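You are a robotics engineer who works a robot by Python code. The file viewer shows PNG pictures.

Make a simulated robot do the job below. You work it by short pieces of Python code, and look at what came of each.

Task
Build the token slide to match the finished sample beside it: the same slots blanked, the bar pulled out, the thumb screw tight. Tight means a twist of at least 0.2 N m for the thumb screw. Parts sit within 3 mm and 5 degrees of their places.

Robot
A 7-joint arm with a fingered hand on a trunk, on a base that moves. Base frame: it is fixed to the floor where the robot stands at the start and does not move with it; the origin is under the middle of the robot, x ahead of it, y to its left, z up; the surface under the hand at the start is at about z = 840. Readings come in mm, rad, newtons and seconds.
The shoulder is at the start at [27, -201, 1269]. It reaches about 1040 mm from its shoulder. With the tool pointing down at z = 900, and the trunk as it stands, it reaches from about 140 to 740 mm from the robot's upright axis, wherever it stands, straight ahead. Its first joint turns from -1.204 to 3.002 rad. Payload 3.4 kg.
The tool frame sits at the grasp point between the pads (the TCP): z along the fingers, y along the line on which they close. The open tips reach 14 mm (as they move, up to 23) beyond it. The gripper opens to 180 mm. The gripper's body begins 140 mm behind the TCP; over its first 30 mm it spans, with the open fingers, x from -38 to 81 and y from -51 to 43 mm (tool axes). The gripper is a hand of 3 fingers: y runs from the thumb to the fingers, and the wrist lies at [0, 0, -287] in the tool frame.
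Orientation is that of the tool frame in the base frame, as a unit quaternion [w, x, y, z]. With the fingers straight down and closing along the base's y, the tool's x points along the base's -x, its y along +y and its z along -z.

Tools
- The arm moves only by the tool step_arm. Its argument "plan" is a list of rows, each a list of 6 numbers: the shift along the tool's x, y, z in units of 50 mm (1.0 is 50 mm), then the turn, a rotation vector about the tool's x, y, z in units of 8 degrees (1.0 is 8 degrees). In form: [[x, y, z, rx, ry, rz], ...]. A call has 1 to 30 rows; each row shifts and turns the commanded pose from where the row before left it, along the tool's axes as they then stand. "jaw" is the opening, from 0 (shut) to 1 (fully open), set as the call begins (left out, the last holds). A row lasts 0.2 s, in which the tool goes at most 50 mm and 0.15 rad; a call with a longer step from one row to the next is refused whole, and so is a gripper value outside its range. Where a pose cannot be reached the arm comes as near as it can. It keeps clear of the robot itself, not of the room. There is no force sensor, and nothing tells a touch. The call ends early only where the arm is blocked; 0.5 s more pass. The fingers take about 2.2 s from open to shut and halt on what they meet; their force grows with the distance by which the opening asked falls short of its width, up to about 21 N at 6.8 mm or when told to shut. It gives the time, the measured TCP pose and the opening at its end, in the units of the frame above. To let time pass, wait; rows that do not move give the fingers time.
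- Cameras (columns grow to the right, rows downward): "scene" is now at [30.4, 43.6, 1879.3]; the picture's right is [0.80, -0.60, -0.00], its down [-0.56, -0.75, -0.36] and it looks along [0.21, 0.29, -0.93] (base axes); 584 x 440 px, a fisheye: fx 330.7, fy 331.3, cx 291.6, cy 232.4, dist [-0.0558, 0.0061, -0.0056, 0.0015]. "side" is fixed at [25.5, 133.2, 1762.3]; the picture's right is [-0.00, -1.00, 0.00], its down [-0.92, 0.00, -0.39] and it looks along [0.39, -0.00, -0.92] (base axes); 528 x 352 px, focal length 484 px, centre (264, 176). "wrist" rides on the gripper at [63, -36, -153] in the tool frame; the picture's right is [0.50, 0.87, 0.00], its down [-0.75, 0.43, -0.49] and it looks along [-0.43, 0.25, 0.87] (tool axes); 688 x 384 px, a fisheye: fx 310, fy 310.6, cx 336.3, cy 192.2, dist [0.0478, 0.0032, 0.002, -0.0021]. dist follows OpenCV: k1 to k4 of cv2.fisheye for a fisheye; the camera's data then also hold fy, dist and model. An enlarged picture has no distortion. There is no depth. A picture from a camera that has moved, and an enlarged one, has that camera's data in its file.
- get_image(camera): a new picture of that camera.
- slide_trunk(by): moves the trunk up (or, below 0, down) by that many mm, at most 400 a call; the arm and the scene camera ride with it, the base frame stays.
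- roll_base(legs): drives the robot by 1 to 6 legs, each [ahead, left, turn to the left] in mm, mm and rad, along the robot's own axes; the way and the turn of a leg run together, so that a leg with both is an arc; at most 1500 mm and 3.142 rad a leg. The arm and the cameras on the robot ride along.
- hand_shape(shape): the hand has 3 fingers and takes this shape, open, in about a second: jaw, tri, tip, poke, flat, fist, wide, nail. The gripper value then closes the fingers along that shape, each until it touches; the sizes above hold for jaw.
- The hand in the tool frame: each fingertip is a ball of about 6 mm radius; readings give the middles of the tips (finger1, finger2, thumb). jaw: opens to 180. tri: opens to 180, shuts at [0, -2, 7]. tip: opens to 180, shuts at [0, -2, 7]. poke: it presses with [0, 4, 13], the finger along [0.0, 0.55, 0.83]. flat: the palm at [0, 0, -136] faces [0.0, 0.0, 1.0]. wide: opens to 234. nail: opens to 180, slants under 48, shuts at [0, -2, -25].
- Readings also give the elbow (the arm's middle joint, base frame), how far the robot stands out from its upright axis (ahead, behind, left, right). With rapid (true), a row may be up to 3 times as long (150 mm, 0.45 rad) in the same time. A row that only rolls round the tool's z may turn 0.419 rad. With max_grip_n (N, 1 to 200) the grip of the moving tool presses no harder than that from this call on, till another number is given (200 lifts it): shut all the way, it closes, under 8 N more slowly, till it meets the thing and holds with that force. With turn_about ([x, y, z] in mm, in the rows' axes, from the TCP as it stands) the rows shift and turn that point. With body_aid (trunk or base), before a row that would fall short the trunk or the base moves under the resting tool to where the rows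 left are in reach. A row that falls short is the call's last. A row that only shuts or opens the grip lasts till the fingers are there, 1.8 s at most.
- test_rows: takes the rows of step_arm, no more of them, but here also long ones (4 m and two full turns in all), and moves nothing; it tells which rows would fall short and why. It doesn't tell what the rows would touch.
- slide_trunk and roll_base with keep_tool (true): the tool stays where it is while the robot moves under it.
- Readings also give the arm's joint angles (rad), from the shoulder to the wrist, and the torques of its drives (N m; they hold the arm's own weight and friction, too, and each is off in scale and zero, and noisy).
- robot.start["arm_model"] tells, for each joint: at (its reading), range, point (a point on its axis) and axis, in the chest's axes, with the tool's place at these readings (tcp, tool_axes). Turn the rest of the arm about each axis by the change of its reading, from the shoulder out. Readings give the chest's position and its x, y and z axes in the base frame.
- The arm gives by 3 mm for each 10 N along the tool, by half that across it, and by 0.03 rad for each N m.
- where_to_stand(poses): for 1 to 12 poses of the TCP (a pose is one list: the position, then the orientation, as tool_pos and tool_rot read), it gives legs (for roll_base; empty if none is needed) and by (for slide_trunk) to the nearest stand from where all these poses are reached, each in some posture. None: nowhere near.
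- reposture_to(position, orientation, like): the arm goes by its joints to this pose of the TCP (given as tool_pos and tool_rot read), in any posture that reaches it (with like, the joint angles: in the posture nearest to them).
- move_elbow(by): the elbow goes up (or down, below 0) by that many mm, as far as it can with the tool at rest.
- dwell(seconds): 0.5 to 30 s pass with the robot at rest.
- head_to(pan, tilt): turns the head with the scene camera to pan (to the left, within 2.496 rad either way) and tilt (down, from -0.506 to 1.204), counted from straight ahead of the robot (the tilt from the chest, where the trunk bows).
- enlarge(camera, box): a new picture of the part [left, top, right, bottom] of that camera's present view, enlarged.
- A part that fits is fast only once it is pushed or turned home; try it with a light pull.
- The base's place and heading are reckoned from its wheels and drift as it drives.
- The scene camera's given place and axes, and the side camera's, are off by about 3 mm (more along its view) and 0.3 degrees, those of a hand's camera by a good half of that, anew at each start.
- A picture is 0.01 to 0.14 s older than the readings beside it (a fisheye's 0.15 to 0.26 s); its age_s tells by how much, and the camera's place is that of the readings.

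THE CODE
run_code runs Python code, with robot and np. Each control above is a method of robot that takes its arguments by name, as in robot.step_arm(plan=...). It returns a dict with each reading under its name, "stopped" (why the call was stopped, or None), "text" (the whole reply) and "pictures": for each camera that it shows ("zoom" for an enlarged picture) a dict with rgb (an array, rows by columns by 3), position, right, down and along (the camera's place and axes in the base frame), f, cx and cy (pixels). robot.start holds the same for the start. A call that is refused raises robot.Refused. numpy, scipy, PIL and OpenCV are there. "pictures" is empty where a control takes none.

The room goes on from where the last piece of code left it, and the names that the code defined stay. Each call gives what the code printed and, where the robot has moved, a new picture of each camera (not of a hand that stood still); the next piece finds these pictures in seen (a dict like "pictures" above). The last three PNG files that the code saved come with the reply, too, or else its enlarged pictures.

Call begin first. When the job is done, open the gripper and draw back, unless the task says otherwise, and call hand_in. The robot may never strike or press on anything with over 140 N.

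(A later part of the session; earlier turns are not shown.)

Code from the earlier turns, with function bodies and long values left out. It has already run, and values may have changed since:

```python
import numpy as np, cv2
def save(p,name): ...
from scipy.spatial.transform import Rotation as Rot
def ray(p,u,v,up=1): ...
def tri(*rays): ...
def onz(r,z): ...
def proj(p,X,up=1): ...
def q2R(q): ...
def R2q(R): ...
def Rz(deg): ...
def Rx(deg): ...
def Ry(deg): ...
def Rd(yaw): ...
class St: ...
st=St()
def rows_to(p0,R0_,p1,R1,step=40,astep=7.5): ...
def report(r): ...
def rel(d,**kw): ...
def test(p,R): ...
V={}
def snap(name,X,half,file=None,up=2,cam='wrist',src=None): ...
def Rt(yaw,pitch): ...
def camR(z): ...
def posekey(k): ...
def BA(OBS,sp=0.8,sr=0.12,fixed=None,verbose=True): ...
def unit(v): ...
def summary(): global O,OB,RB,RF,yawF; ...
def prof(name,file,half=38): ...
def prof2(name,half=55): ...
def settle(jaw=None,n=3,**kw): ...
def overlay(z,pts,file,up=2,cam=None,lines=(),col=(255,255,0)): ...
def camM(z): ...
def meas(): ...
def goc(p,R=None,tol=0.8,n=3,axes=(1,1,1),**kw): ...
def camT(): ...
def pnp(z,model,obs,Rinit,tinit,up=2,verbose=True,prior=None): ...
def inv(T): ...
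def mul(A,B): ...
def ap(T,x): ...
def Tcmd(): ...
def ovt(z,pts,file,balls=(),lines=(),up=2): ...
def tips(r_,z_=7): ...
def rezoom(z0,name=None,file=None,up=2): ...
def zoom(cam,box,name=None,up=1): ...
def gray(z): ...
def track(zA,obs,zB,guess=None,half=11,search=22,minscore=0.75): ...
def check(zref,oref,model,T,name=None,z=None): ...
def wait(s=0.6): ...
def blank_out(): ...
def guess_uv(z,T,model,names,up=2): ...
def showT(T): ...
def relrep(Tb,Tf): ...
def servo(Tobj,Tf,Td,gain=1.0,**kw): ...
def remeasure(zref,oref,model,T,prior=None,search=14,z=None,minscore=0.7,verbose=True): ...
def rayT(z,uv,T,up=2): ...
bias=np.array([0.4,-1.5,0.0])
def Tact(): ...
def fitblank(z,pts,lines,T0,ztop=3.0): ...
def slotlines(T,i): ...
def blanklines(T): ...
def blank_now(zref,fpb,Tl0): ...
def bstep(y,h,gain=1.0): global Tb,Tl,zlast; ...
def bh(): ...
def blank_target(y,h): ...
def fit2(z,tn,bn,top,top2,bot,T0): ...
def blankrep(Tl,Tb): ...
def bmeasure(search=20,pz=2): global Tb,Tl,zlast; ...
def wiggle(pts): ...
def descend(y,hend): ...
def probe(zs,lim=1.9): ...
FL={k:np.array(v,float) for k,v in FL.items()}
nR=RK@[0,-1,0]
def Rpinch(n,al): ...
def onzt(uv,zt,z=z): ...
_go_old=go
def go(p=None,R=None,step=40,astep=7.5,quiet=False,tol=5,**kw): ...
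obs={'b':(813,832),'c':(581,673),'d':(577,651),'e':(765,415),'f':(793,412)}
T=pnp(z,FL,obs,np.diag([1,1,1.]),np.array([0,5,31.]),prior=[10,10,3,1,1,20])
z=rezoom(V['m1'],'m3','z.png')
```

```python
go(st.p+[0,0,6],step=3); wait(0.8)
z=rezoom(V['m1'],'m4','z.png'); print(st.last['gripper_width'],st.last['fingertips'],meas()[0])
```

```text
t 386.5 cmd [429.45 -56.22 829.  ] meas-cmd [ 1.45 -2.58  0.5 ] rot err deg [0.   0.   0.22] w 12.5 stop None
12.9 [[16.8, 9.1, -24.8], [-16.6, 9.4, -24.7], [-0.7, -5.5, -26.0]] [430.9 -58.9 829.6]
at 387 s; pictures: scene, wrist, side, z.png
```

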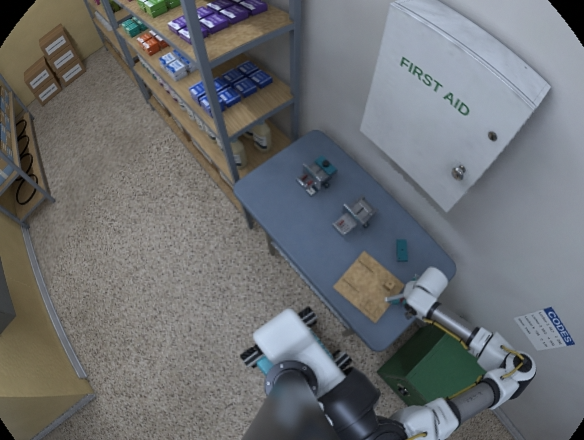

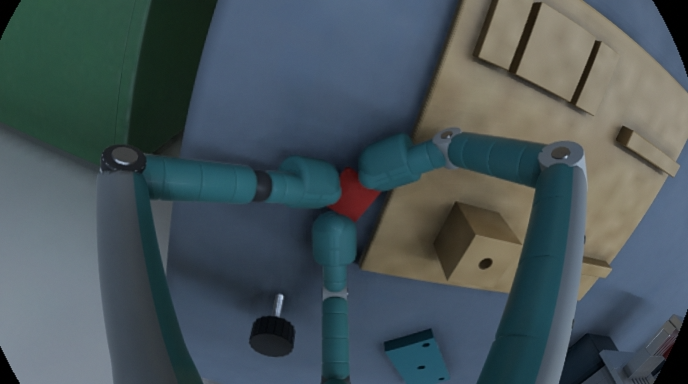

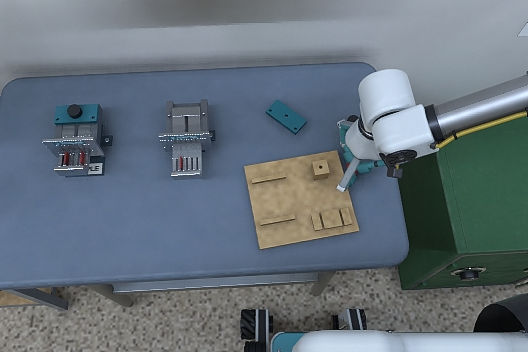

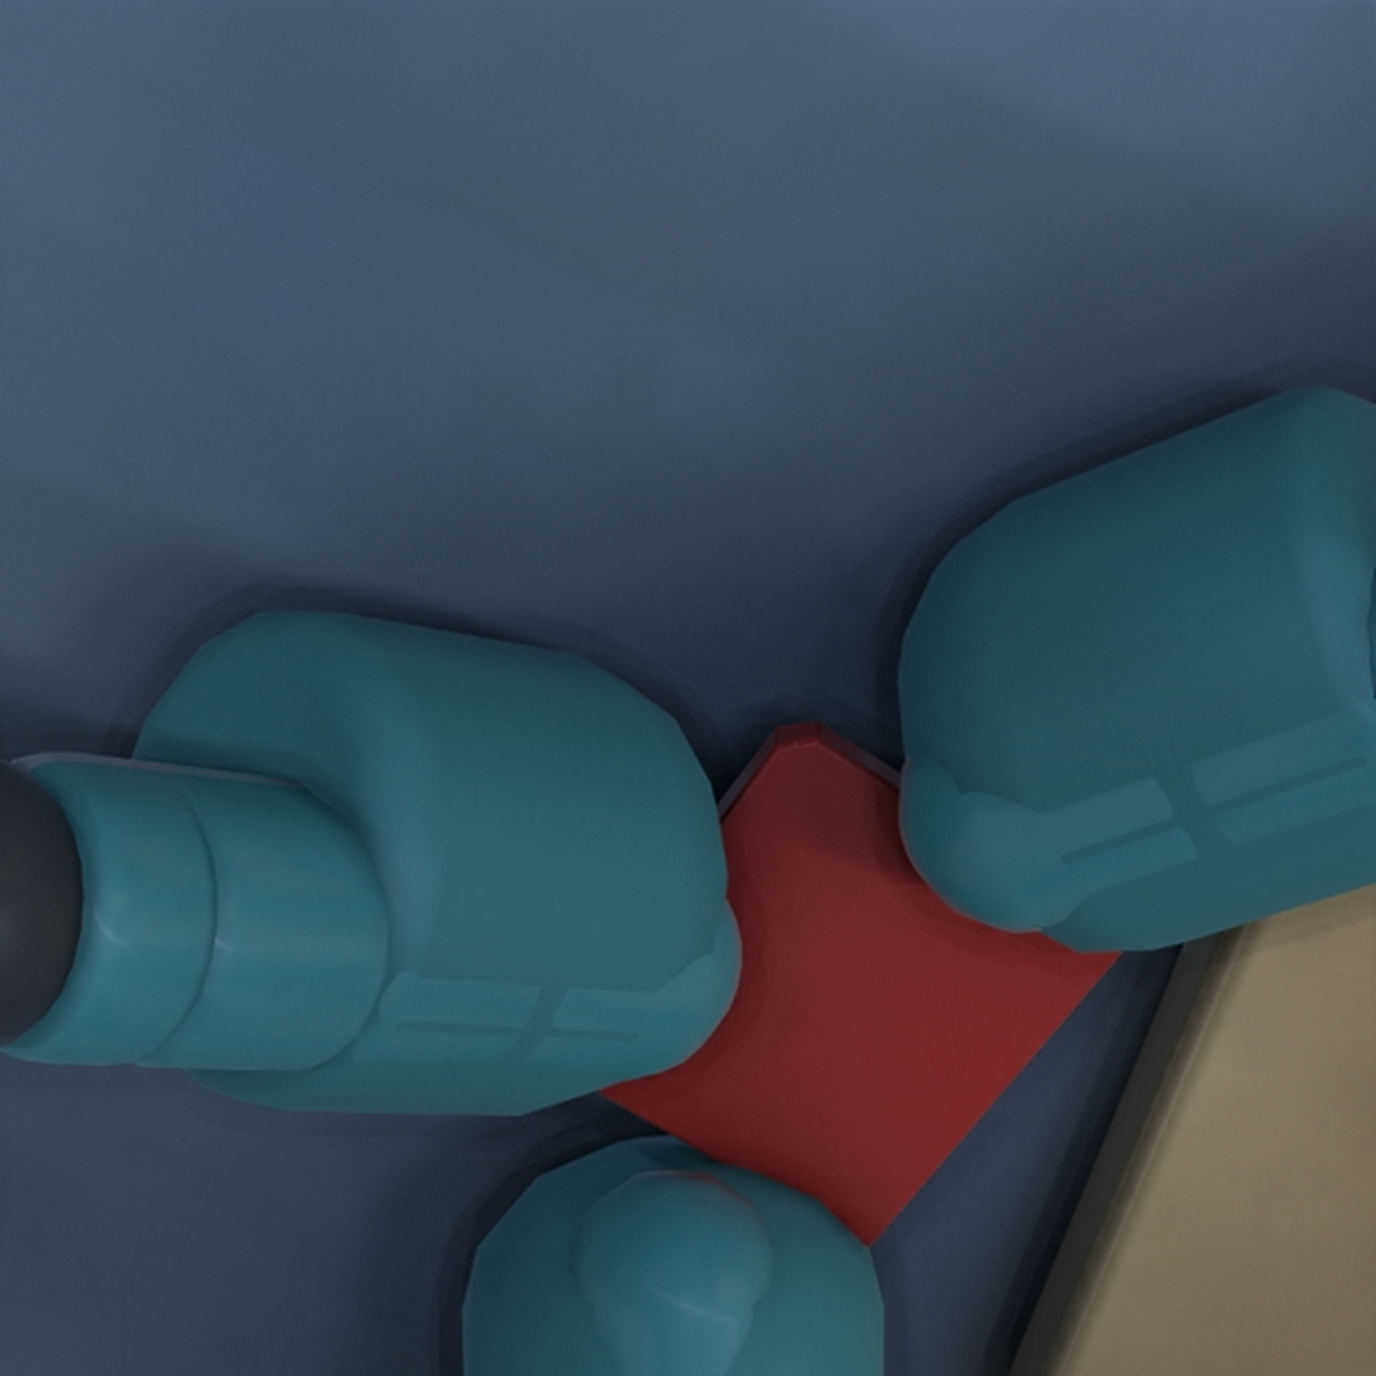

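```python
go(st.p+[0,0,24],step=8)
go([425,-30,885],step=10); wait(0.5)
z=rezoom(V['m1'],'m5','z.png')
print(st.last['joint angles'])
print([ (j['range']) for j in robot.start['arm_model']['joints']] if 'joints' in robot.start['arm_model'] else robot.start['arm_model'])
def testpath(ps):
    rows=[];p,R=st.p,st.R
    for q,S in ps:
        q=np.array(q,float); rows+=rows_to(p,R,q,S,150,20); p,R=q,S
    return robot.test_rows(plan=rows)['text']
print(testpath([([421,15,885],Rd(-85)),([421,15,885],Rd(-166)),([421,15,860],Rd(-166))]))
print(testpath([([421,15,885],Rd(95)),([421,15,885],Rd(194)),([421,15,860],Rd(194))]))
```

```text
t 388.4 cmd [429.45 -56.22 853.  ] meas-cmd [-0.25 -1.18 -0.3 ] rot err deg [0.   0.   0.22] w 12.9 stop None
t 390.0 cmd [425. -30. 885.] meas-cmd [-0.1 -2.3 -0.4] rot err deg [0.   0.   0.22] w 13.1 stop None
[1.541, 0.478, -2.117, 2.115, 1.225, -1.119, 0.223]
{'at': [1.50046, -0.16912, -1.16815, 1.664, 1.50866, -1.99543, 0.23021], 'range': [[-1.15192, 2.96706], [-0.40143, 2.56563], [-2.56563, 2.56563], [0.03491, 2.51327], [-2.86234, 2.86234], [-2.00713, 2.00713], [-3.00197, 3.00197]], 'point': [[16.1, -125.2, 0.6], [16.1, -200.1, 0.6], [129.6, -180.7, -7.0], [390.4, -106.2, -12.0], [396.6, 2.7, 33.1], [408.2, 232.2, 132.9], [409.8, 232.2, 77.9]], 'axis': [[0.0, -1.0, 0.0007], [-0.0672, -0.0007, -0.9977], [0.9835, 0.1683, -0.0663], [0.1276, -0.3856, 0.9138], [-0.2192, 0.8876, 0.4052], [0.9734, 0.2276, 0.028], [0.0289, -0.0007, -0.9996]], 'slides': [False, False, False, False, False, False, False], 'tcp': [416.5, 232.0, -154.2], 'tool_axes': [[-0.9996, 0.0007, -0.0289], [0.0007, 1.0, -0.0007], [0.0289, -0.0007, -0.9996]]}
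every row is in reach
fingertips at the last pose, as now bent (base frame): [[439.0, 9.0, 885.0], [406.0, 1.0, 885.0], [420.0, 18.0, 886.0]]
every row is in reach
fingertips at the last pose, as now bent (base frame): [[439.0, 9.0, 885.0], [406.0, 1.0, 885.0], [420.0, 18.0, 886.0]]
at 390 s; pictures: scene, wrist, side, z.png
```

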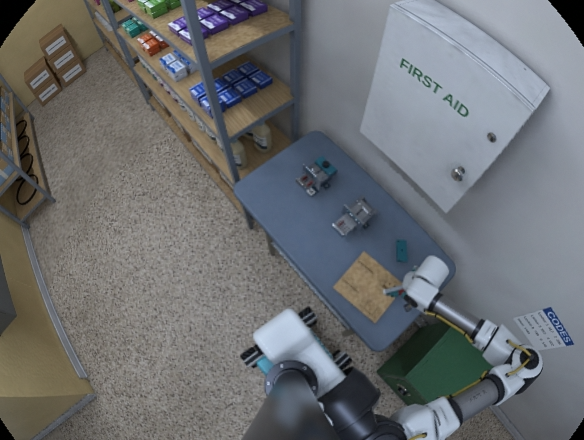

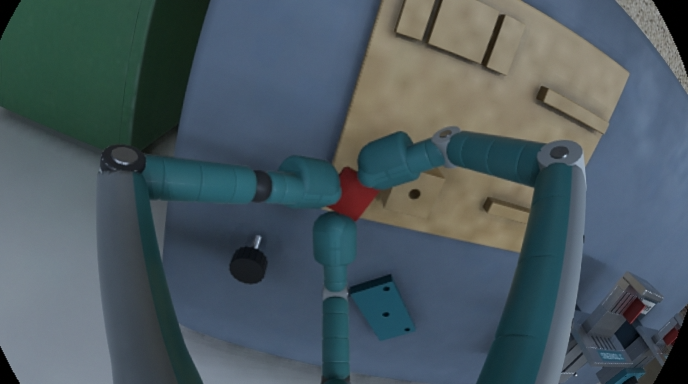

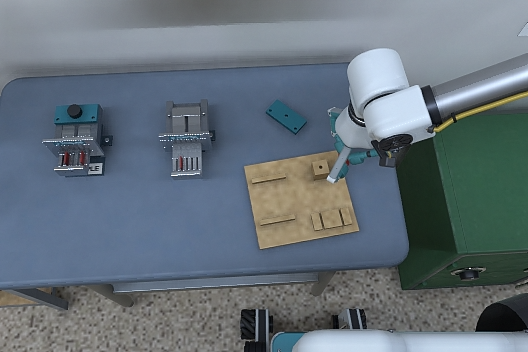

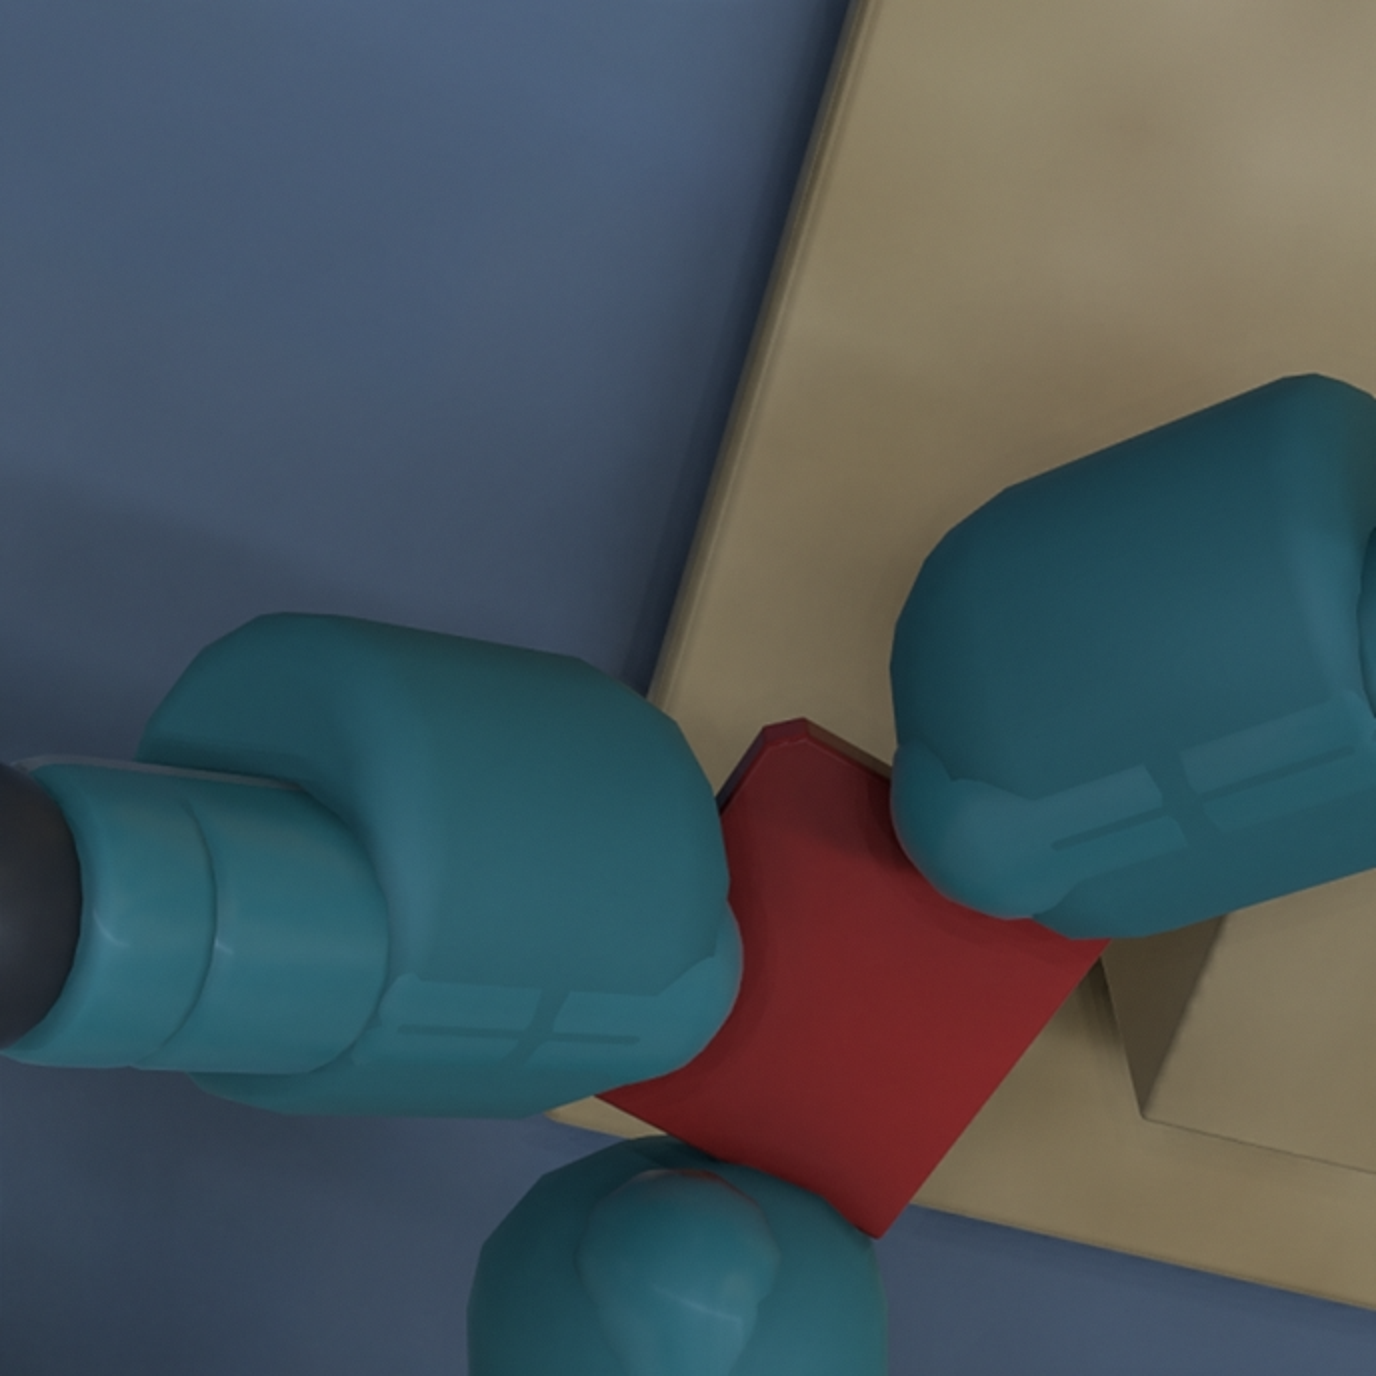

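```python
cB2=np.array([420.4,18.5,878.])
c_t=np.array([0.2,8.0,-19.])   # blank's middle in the tool frame
def over(yaw,z_,off=0):
    R=Rd(yaw); p=cB2+nR*off-R@np.array([c_t[0],c_t[1],0])-bias; p[2]=z_; return p,R
go(*over(-4,885),step=10)
go(*over(-4,870),step=8)
for yw in [45,95,145,189]:
    go(*over(yw,870),astep=6,quiet=True)
wait(0.6); print(st.last['joint angles'],meas()[0]-st.p,st.last['fingertips'])
z=rezoom(V['m1'],'m6','z.png')
```

```text
t 392.0 cmd [419.64  12.01 885.  ] meas-cmd [ 0.46 -1.81  0.6 ] rot err deg [-0.12 -0.11  0.1 ] w 12.8 stop None
t 392.9 cmd [419.64  12.01 870.  ] meas-cmd [-0.14 -1.01 -1.3 ] rot err deg [-0.   -0.11  0.22] w 12.8 stop None
[1.695, 0.211, -2.309, 2.042, 1.316, -0.894, -2.991] [ 0.35 -1.77 -0.7 ] [[17.1, 9.3, -26.2], [-18.0, 7.5, -25.2], [-0.5, -4.2, -26.9]]
at 402 s; pictures: scene, wrist, side, z.png
```

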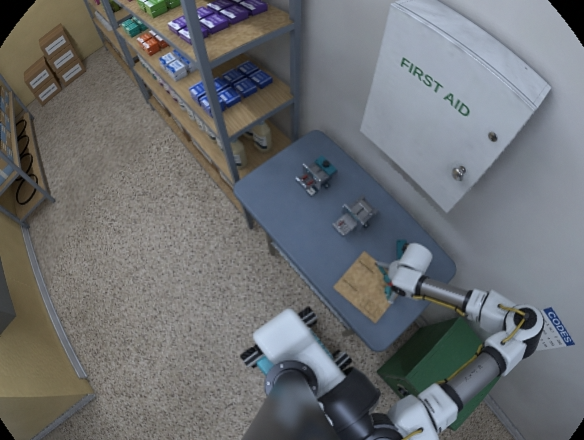

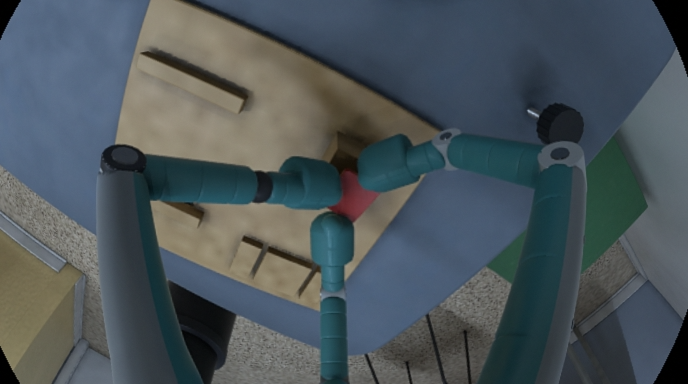

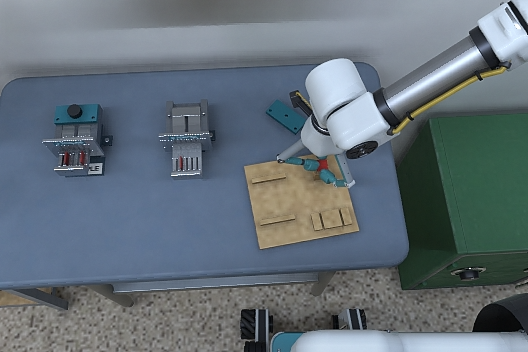

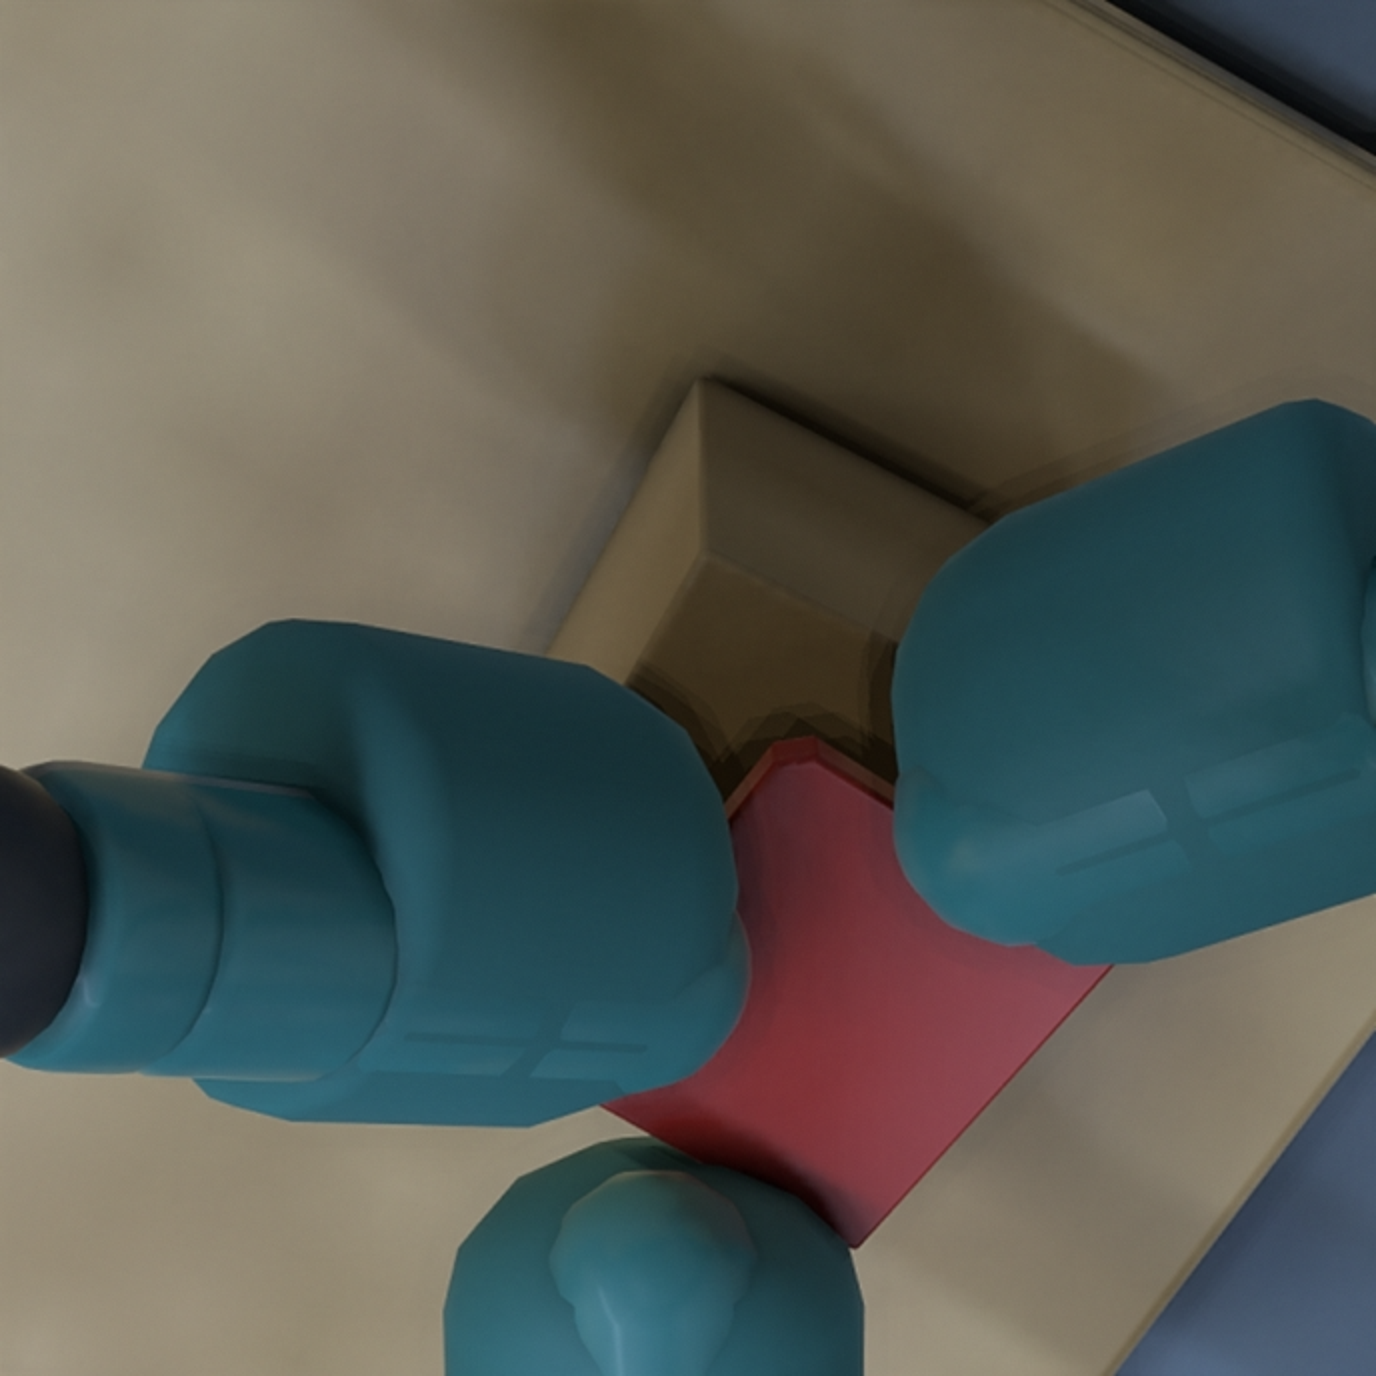

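```python
z=V['m6']
print('pp',onzt((706,553),-8,z),'pp0',onzt((702,378),22,z),onzt((992,522),22,z),onzt((555,648),22,z))
P={k:onzt(v,-20,z) for k,v in dict(f=(819,760),e=(778,765),b=(857,1248),pe=(1113,965),sm=(601,1104)).items()}; print(P)
print(np.degrees(np.arctan2(*(P['pe']-P['b'])[[1,0]])))
```

```text
pp [15.08 -7.69 -8.  ] pp0 [14.84 -7.63 22.  ] [15.86 13.17 22.  ] [-5.7  -6.84 22.  ]
{'f': array([ 12.32,   0.46, -20.  ]), 'e': array([ 11.04,  -1.2 , -20.  ]), 'b': array([-12.41,  17.9 , -20.  ]), 'pe': array([  9.82,  20.11, -20.  ]), 'sm': array([-11.23,   0.89, -20.  ])}
5.667658534552936
at 402 s; pictures: none, as the robot has not moved
```

```python
go(st.p+st.R@np.array([1.2,5.5,0])+[0,0,-6],step=4)
go([st.p[0],st.p[1],861.3],step=1.5); wait(0.6)
z=rezoom(V['m1'],'m7','z.png'); print(st.last['fingertips'])
settle(0.165,4); wait(0.6)
z=rezoom(V['m1'],'m8','z2.png'); print(st.last['gripper_width'],st.last['fingertips'])
```

```text
t 403.3 cmd [420.6   22.63 864.  ] meas-cmd [-0.5  -1.33 -0.8 ] rot err deg [-0.1  -0.24  0.18] w 12.5 stop None
t 404.1 cmd [420.6   22.63 861.3 ] meas-cmd [ 0.5  -3.13  0.2 ] rot err deg [-0.09 -0.35  0.18] w 12.5 stop None
[[16.9, 8.1, -24.3], [-17.3, 7.1, -25.5], [0.0, -2.7, -26.5]]
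30.1 [[19.6, 11.2, -25.3], [-17.7, 11.1, -25.0], [0.4, -20.7, -25.4]]
at 407 s; pictures: scene, wrist, side, z.png, z2.png
```

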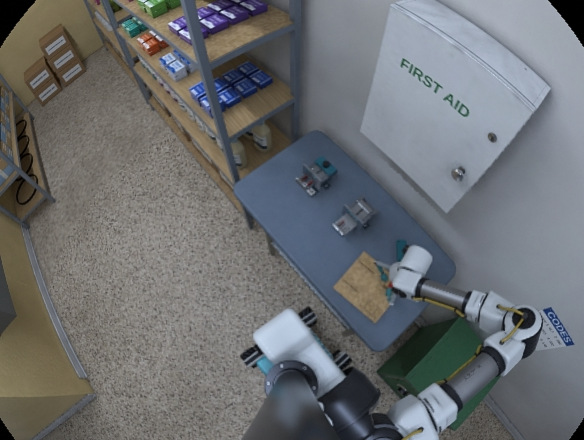

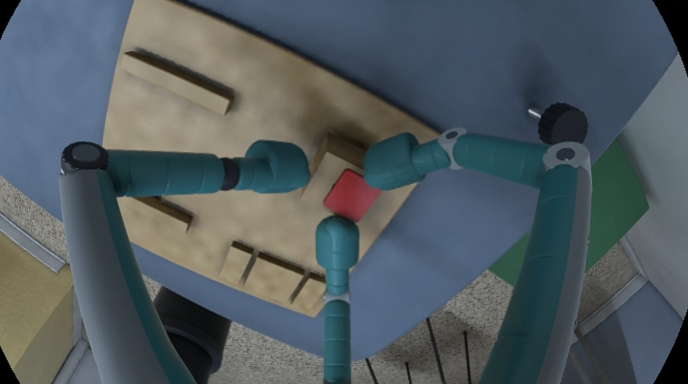

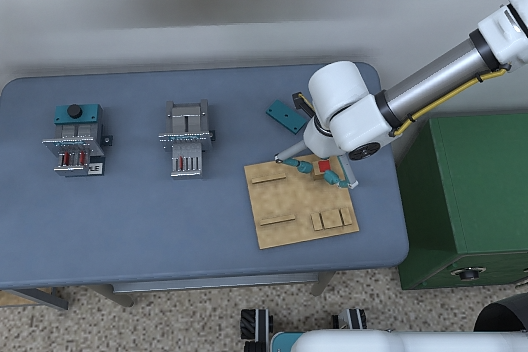

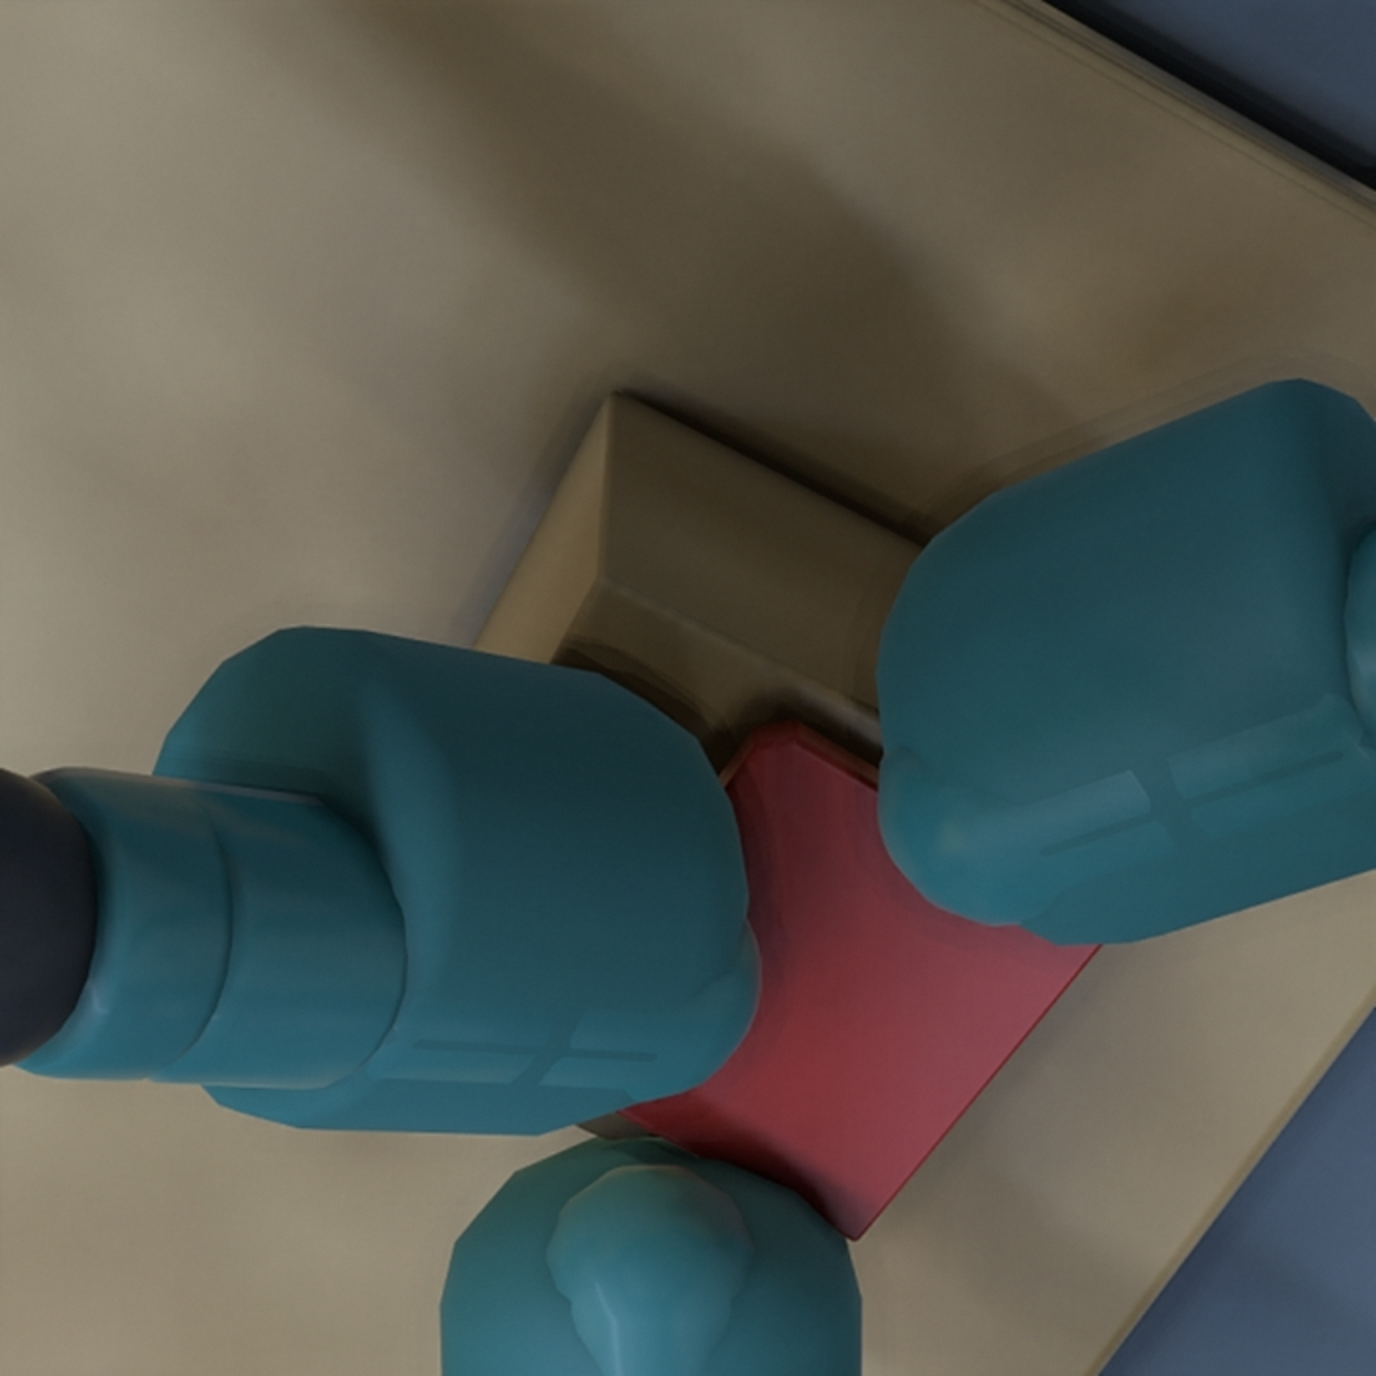

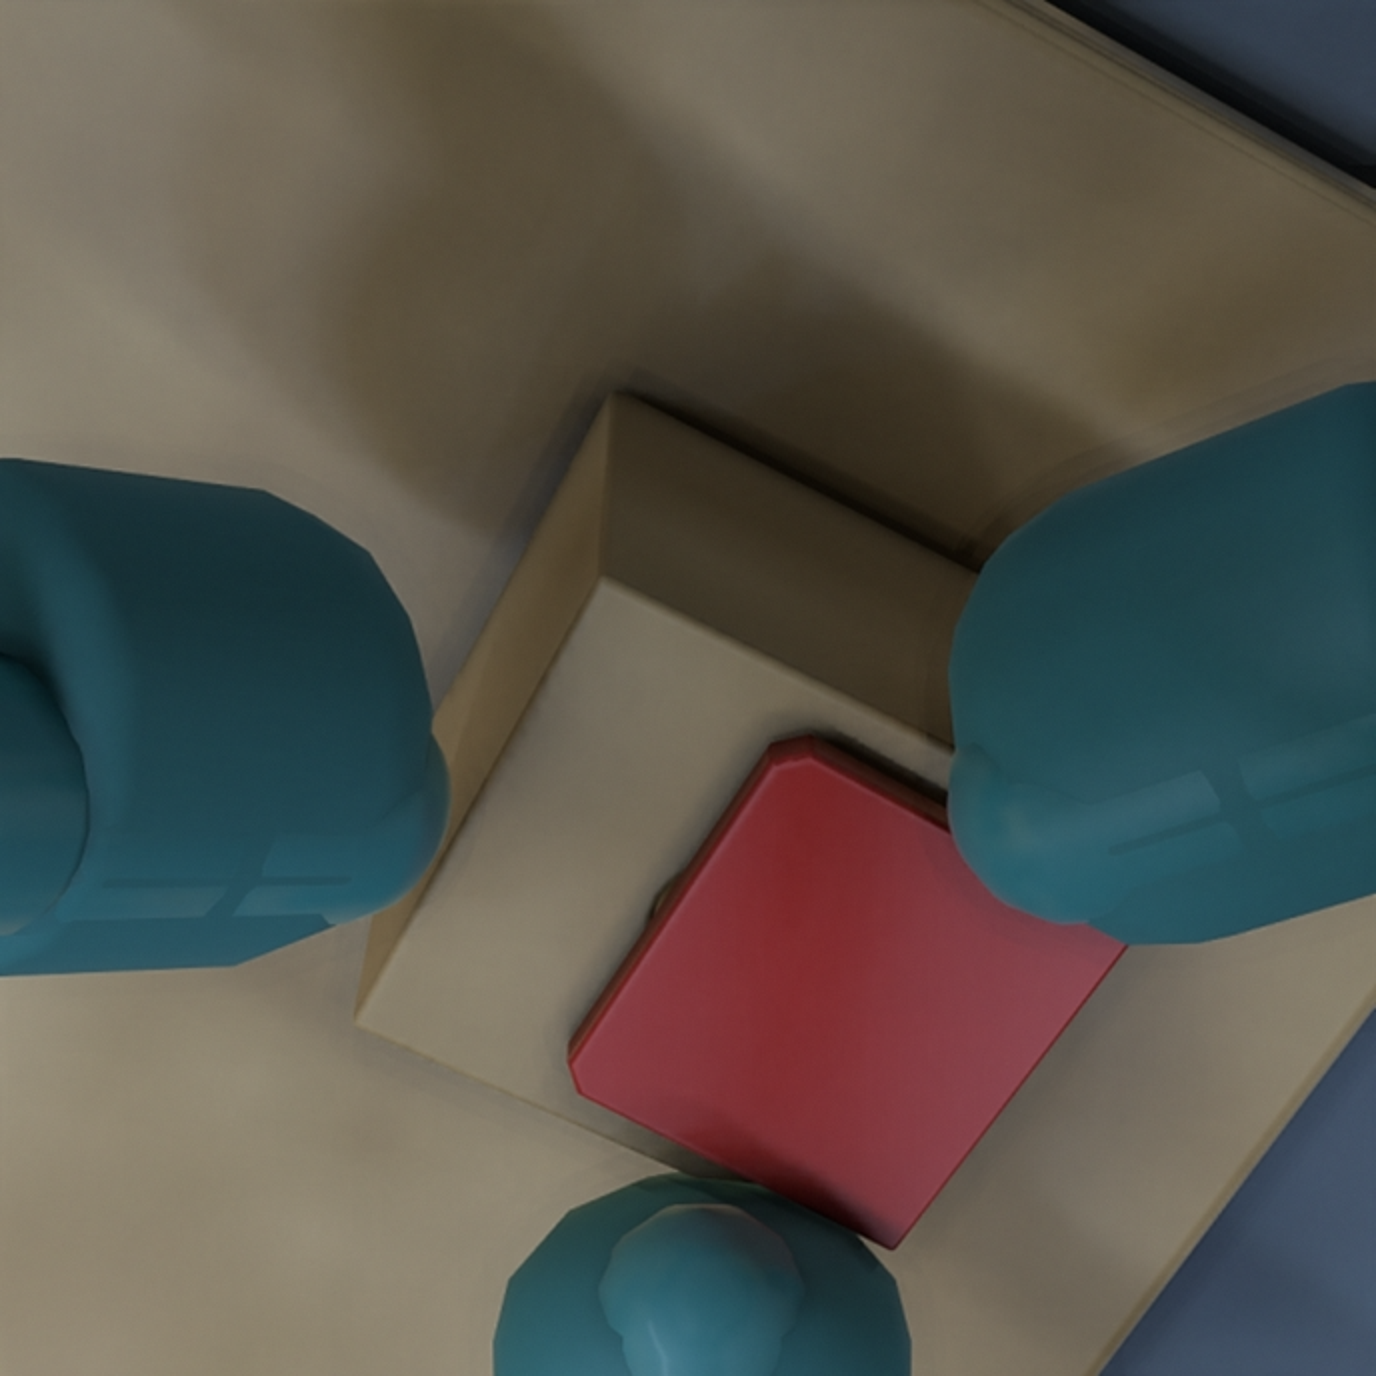

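```python
settle(0.24,4); wait(0.6)
z=rezoom(V['m1'],'m9','z.png'); print(st.last['gripper_width'],st.last['fingertips'])
```

```text
42.9 [[24.9, 13.7, -24.5], [-23.8, 14.1, -25.2], [-0.7, -27.9, -24.7]]
at 408 s; pictures: scene, wrist, side, z.png
```

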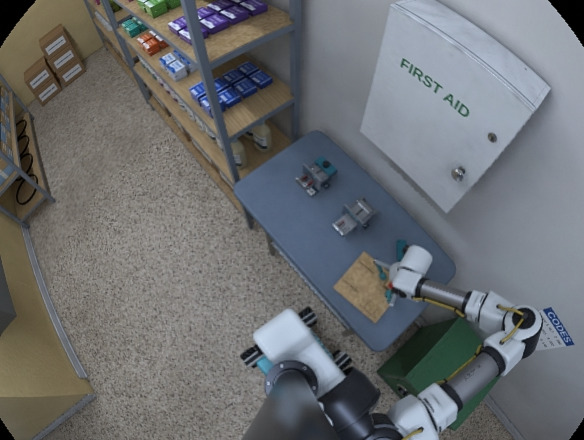

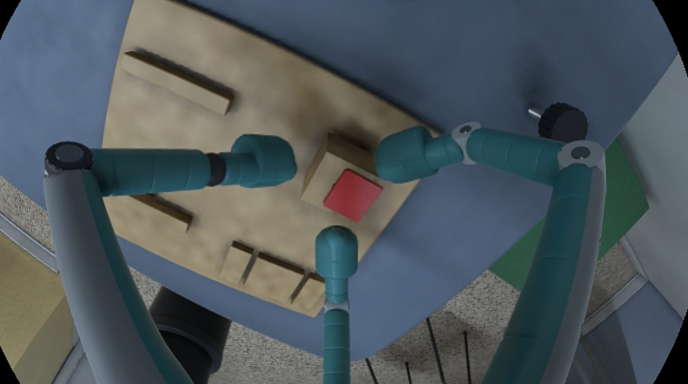

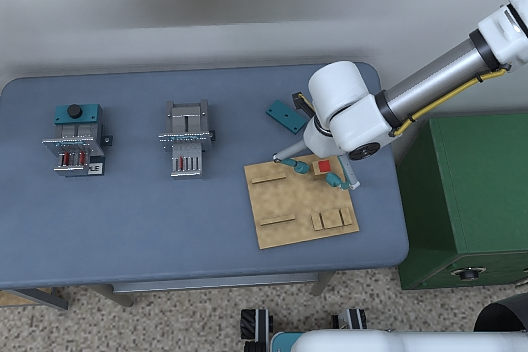

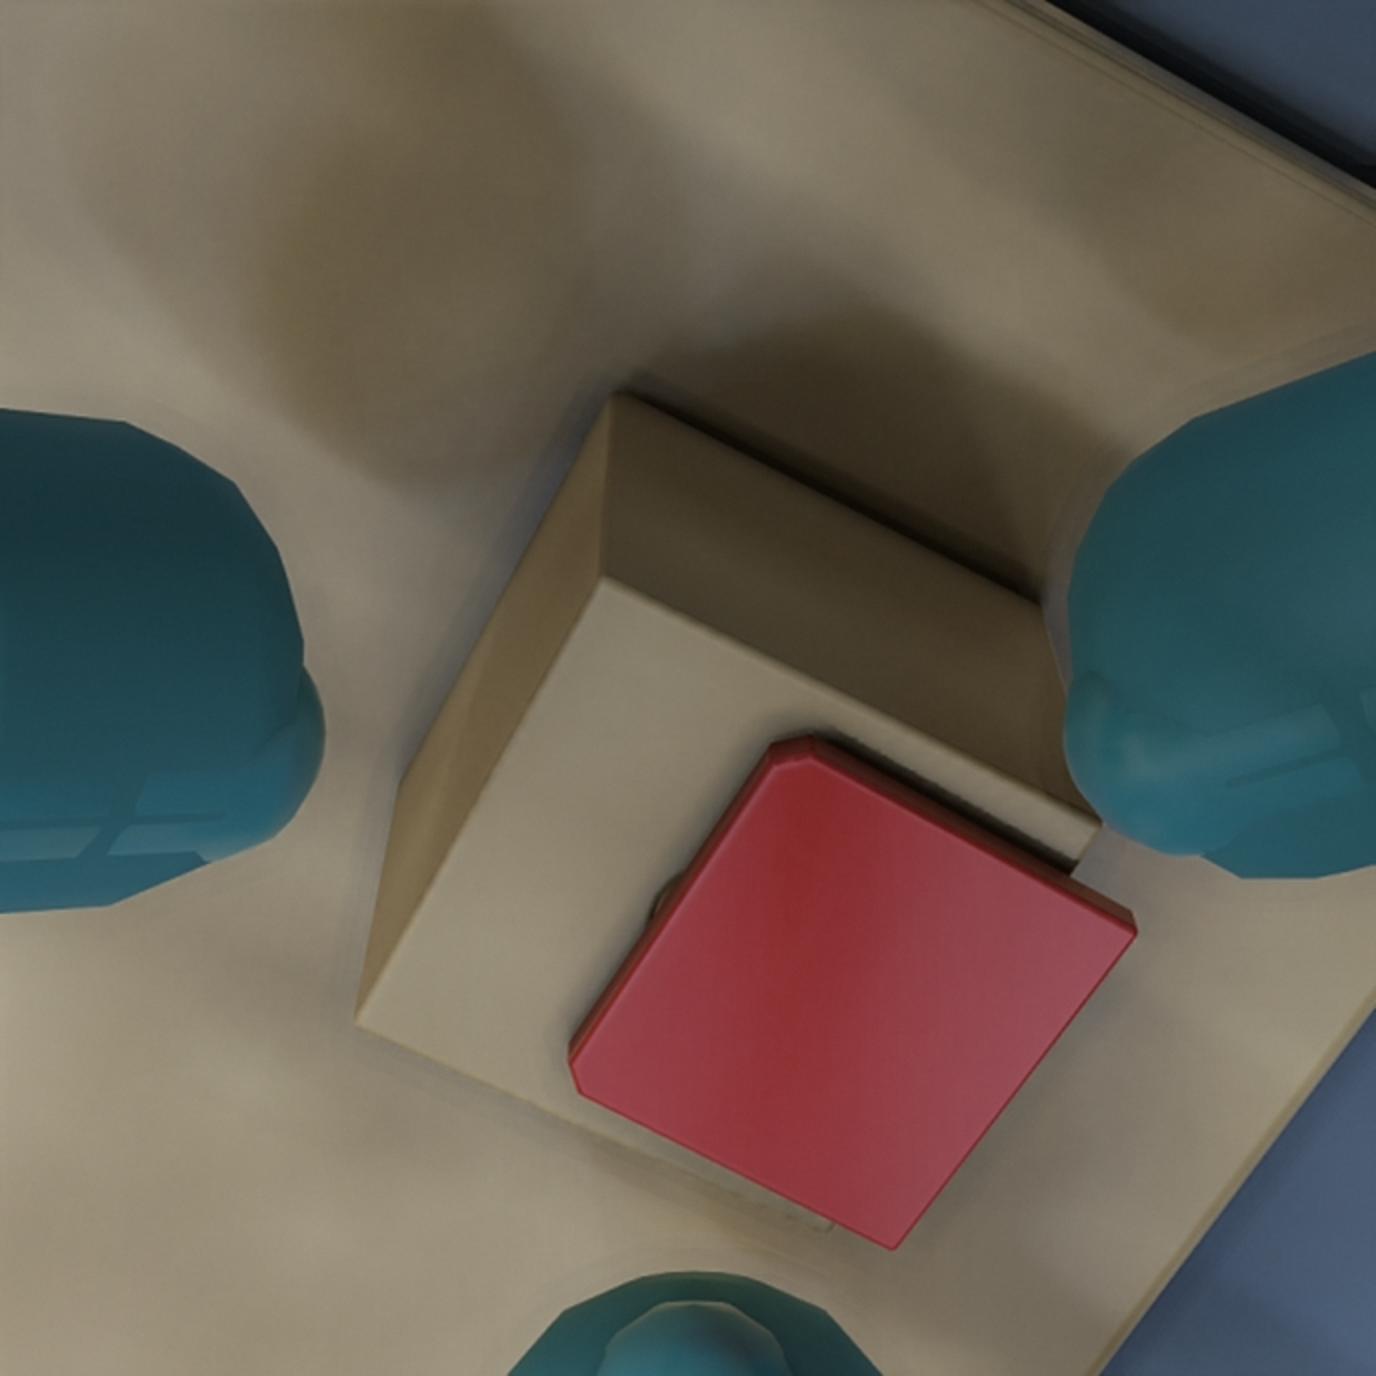

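```python
BK={'pp':np.array([15,-15,0.]),'pm':np.array([15,15,0.]),'mm':np.array([-15,15,0.]),'mp':np.array([-15,-15,0.]),'pp0':np.array([15,-15,30.]),'pm0':np.array([15,15,30.]),'mp0':np.array([-15,-15,30.])}
z=V['m9']
Tk=pnp(z,BK,{'pp':(602,577),'pm':(1106,822),'mm':(830,1234),'mp':(355,1020),'pp0':(613,391),'pm0':(1041,603),'mp0':(400,785)},np.eye(3),np.array([0,1,-17.]),prior=[10,10,10,0.3,0.3,10]); print(Tk)
def onk(z,uv,T,h=-2.4):
    o,d=rayT(z,uv,T); return o+d*(h-o[2])/d[2]
Pb={k:onk(z,v,Tk) for k,v in dict(a=(1138,933),b=(894,1249),c=(579,1092),d=(569,1061),e=(774,764),f=(815,757)).items()}; print(Pb)
```

```text
pnp rms 1.98 worst mp 5.0 delta [-0.77  1.33  1.89  0.22 -0.05 -2.04]
(array([[ 1.  ,  0.04, -0.  ],
       [-0.04,  1.  , -0.  ],
       [ 0.  ,  0.  ,  1.  ]]), array([ -0.68,   2.46, -15.11]))
{'a': array([11.07, 19.21, -2.4 ]), 'b': array([-12.85,  17.91,  -2.4 ]), 'c': array([-11.78,  -2.72,  -2.4 ]), 'd': array([-10.25,  -4.11,  -2.4 ]), 'e': array([10.78, -2.82, -2.4 ]), 'f': array([12.12, -1.14, -2.4 ])}
at 408 s; pictures: none, as the robot has not moved
```

```python
go(st.p+[0,0,0.9]+st.R@np.array([-1.2,0,0]),step=2)
go(st.p+st.R@np.array([0,18,0]),step=4); 
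go(st.p+st.R@np.array([0,3.5,0]),step=1); wait(0.6)
z=zoom('wrist',[236,85,376,225],'z.png',2); V['k1']=z; z['cmd']=(st.p.copy(),st.R.copy()); print(st.last['joint angles'])
```

```text
t 409.0 cmd [419.41  22.44 862.2 ] meas-cmd [ 1.19 -3.54 -0.5 ] rot err deg [-0.09 -0.35  0.18] w 42.9 stop None
t 410.4 cmd [422.23   4.66 862.2 ] meas-cmd [ 1.17 -3.06 -0.2 ] rot err deg [-0.09 -0.35  0.18] w 42.9 stop None
t 411.4 cmd [422.77   1.2  862.2 ] meas-cmd [ 0.93 -2.2  -0.8 ] rot err deg [-0.09 -0.35  0.18] w 42.9 stop None
[1.742, 0.227, -2.395, 2.061, 1.302, -0.812, -2.995]
at 412 s; pictures: scene, wrist, side, z.png
```

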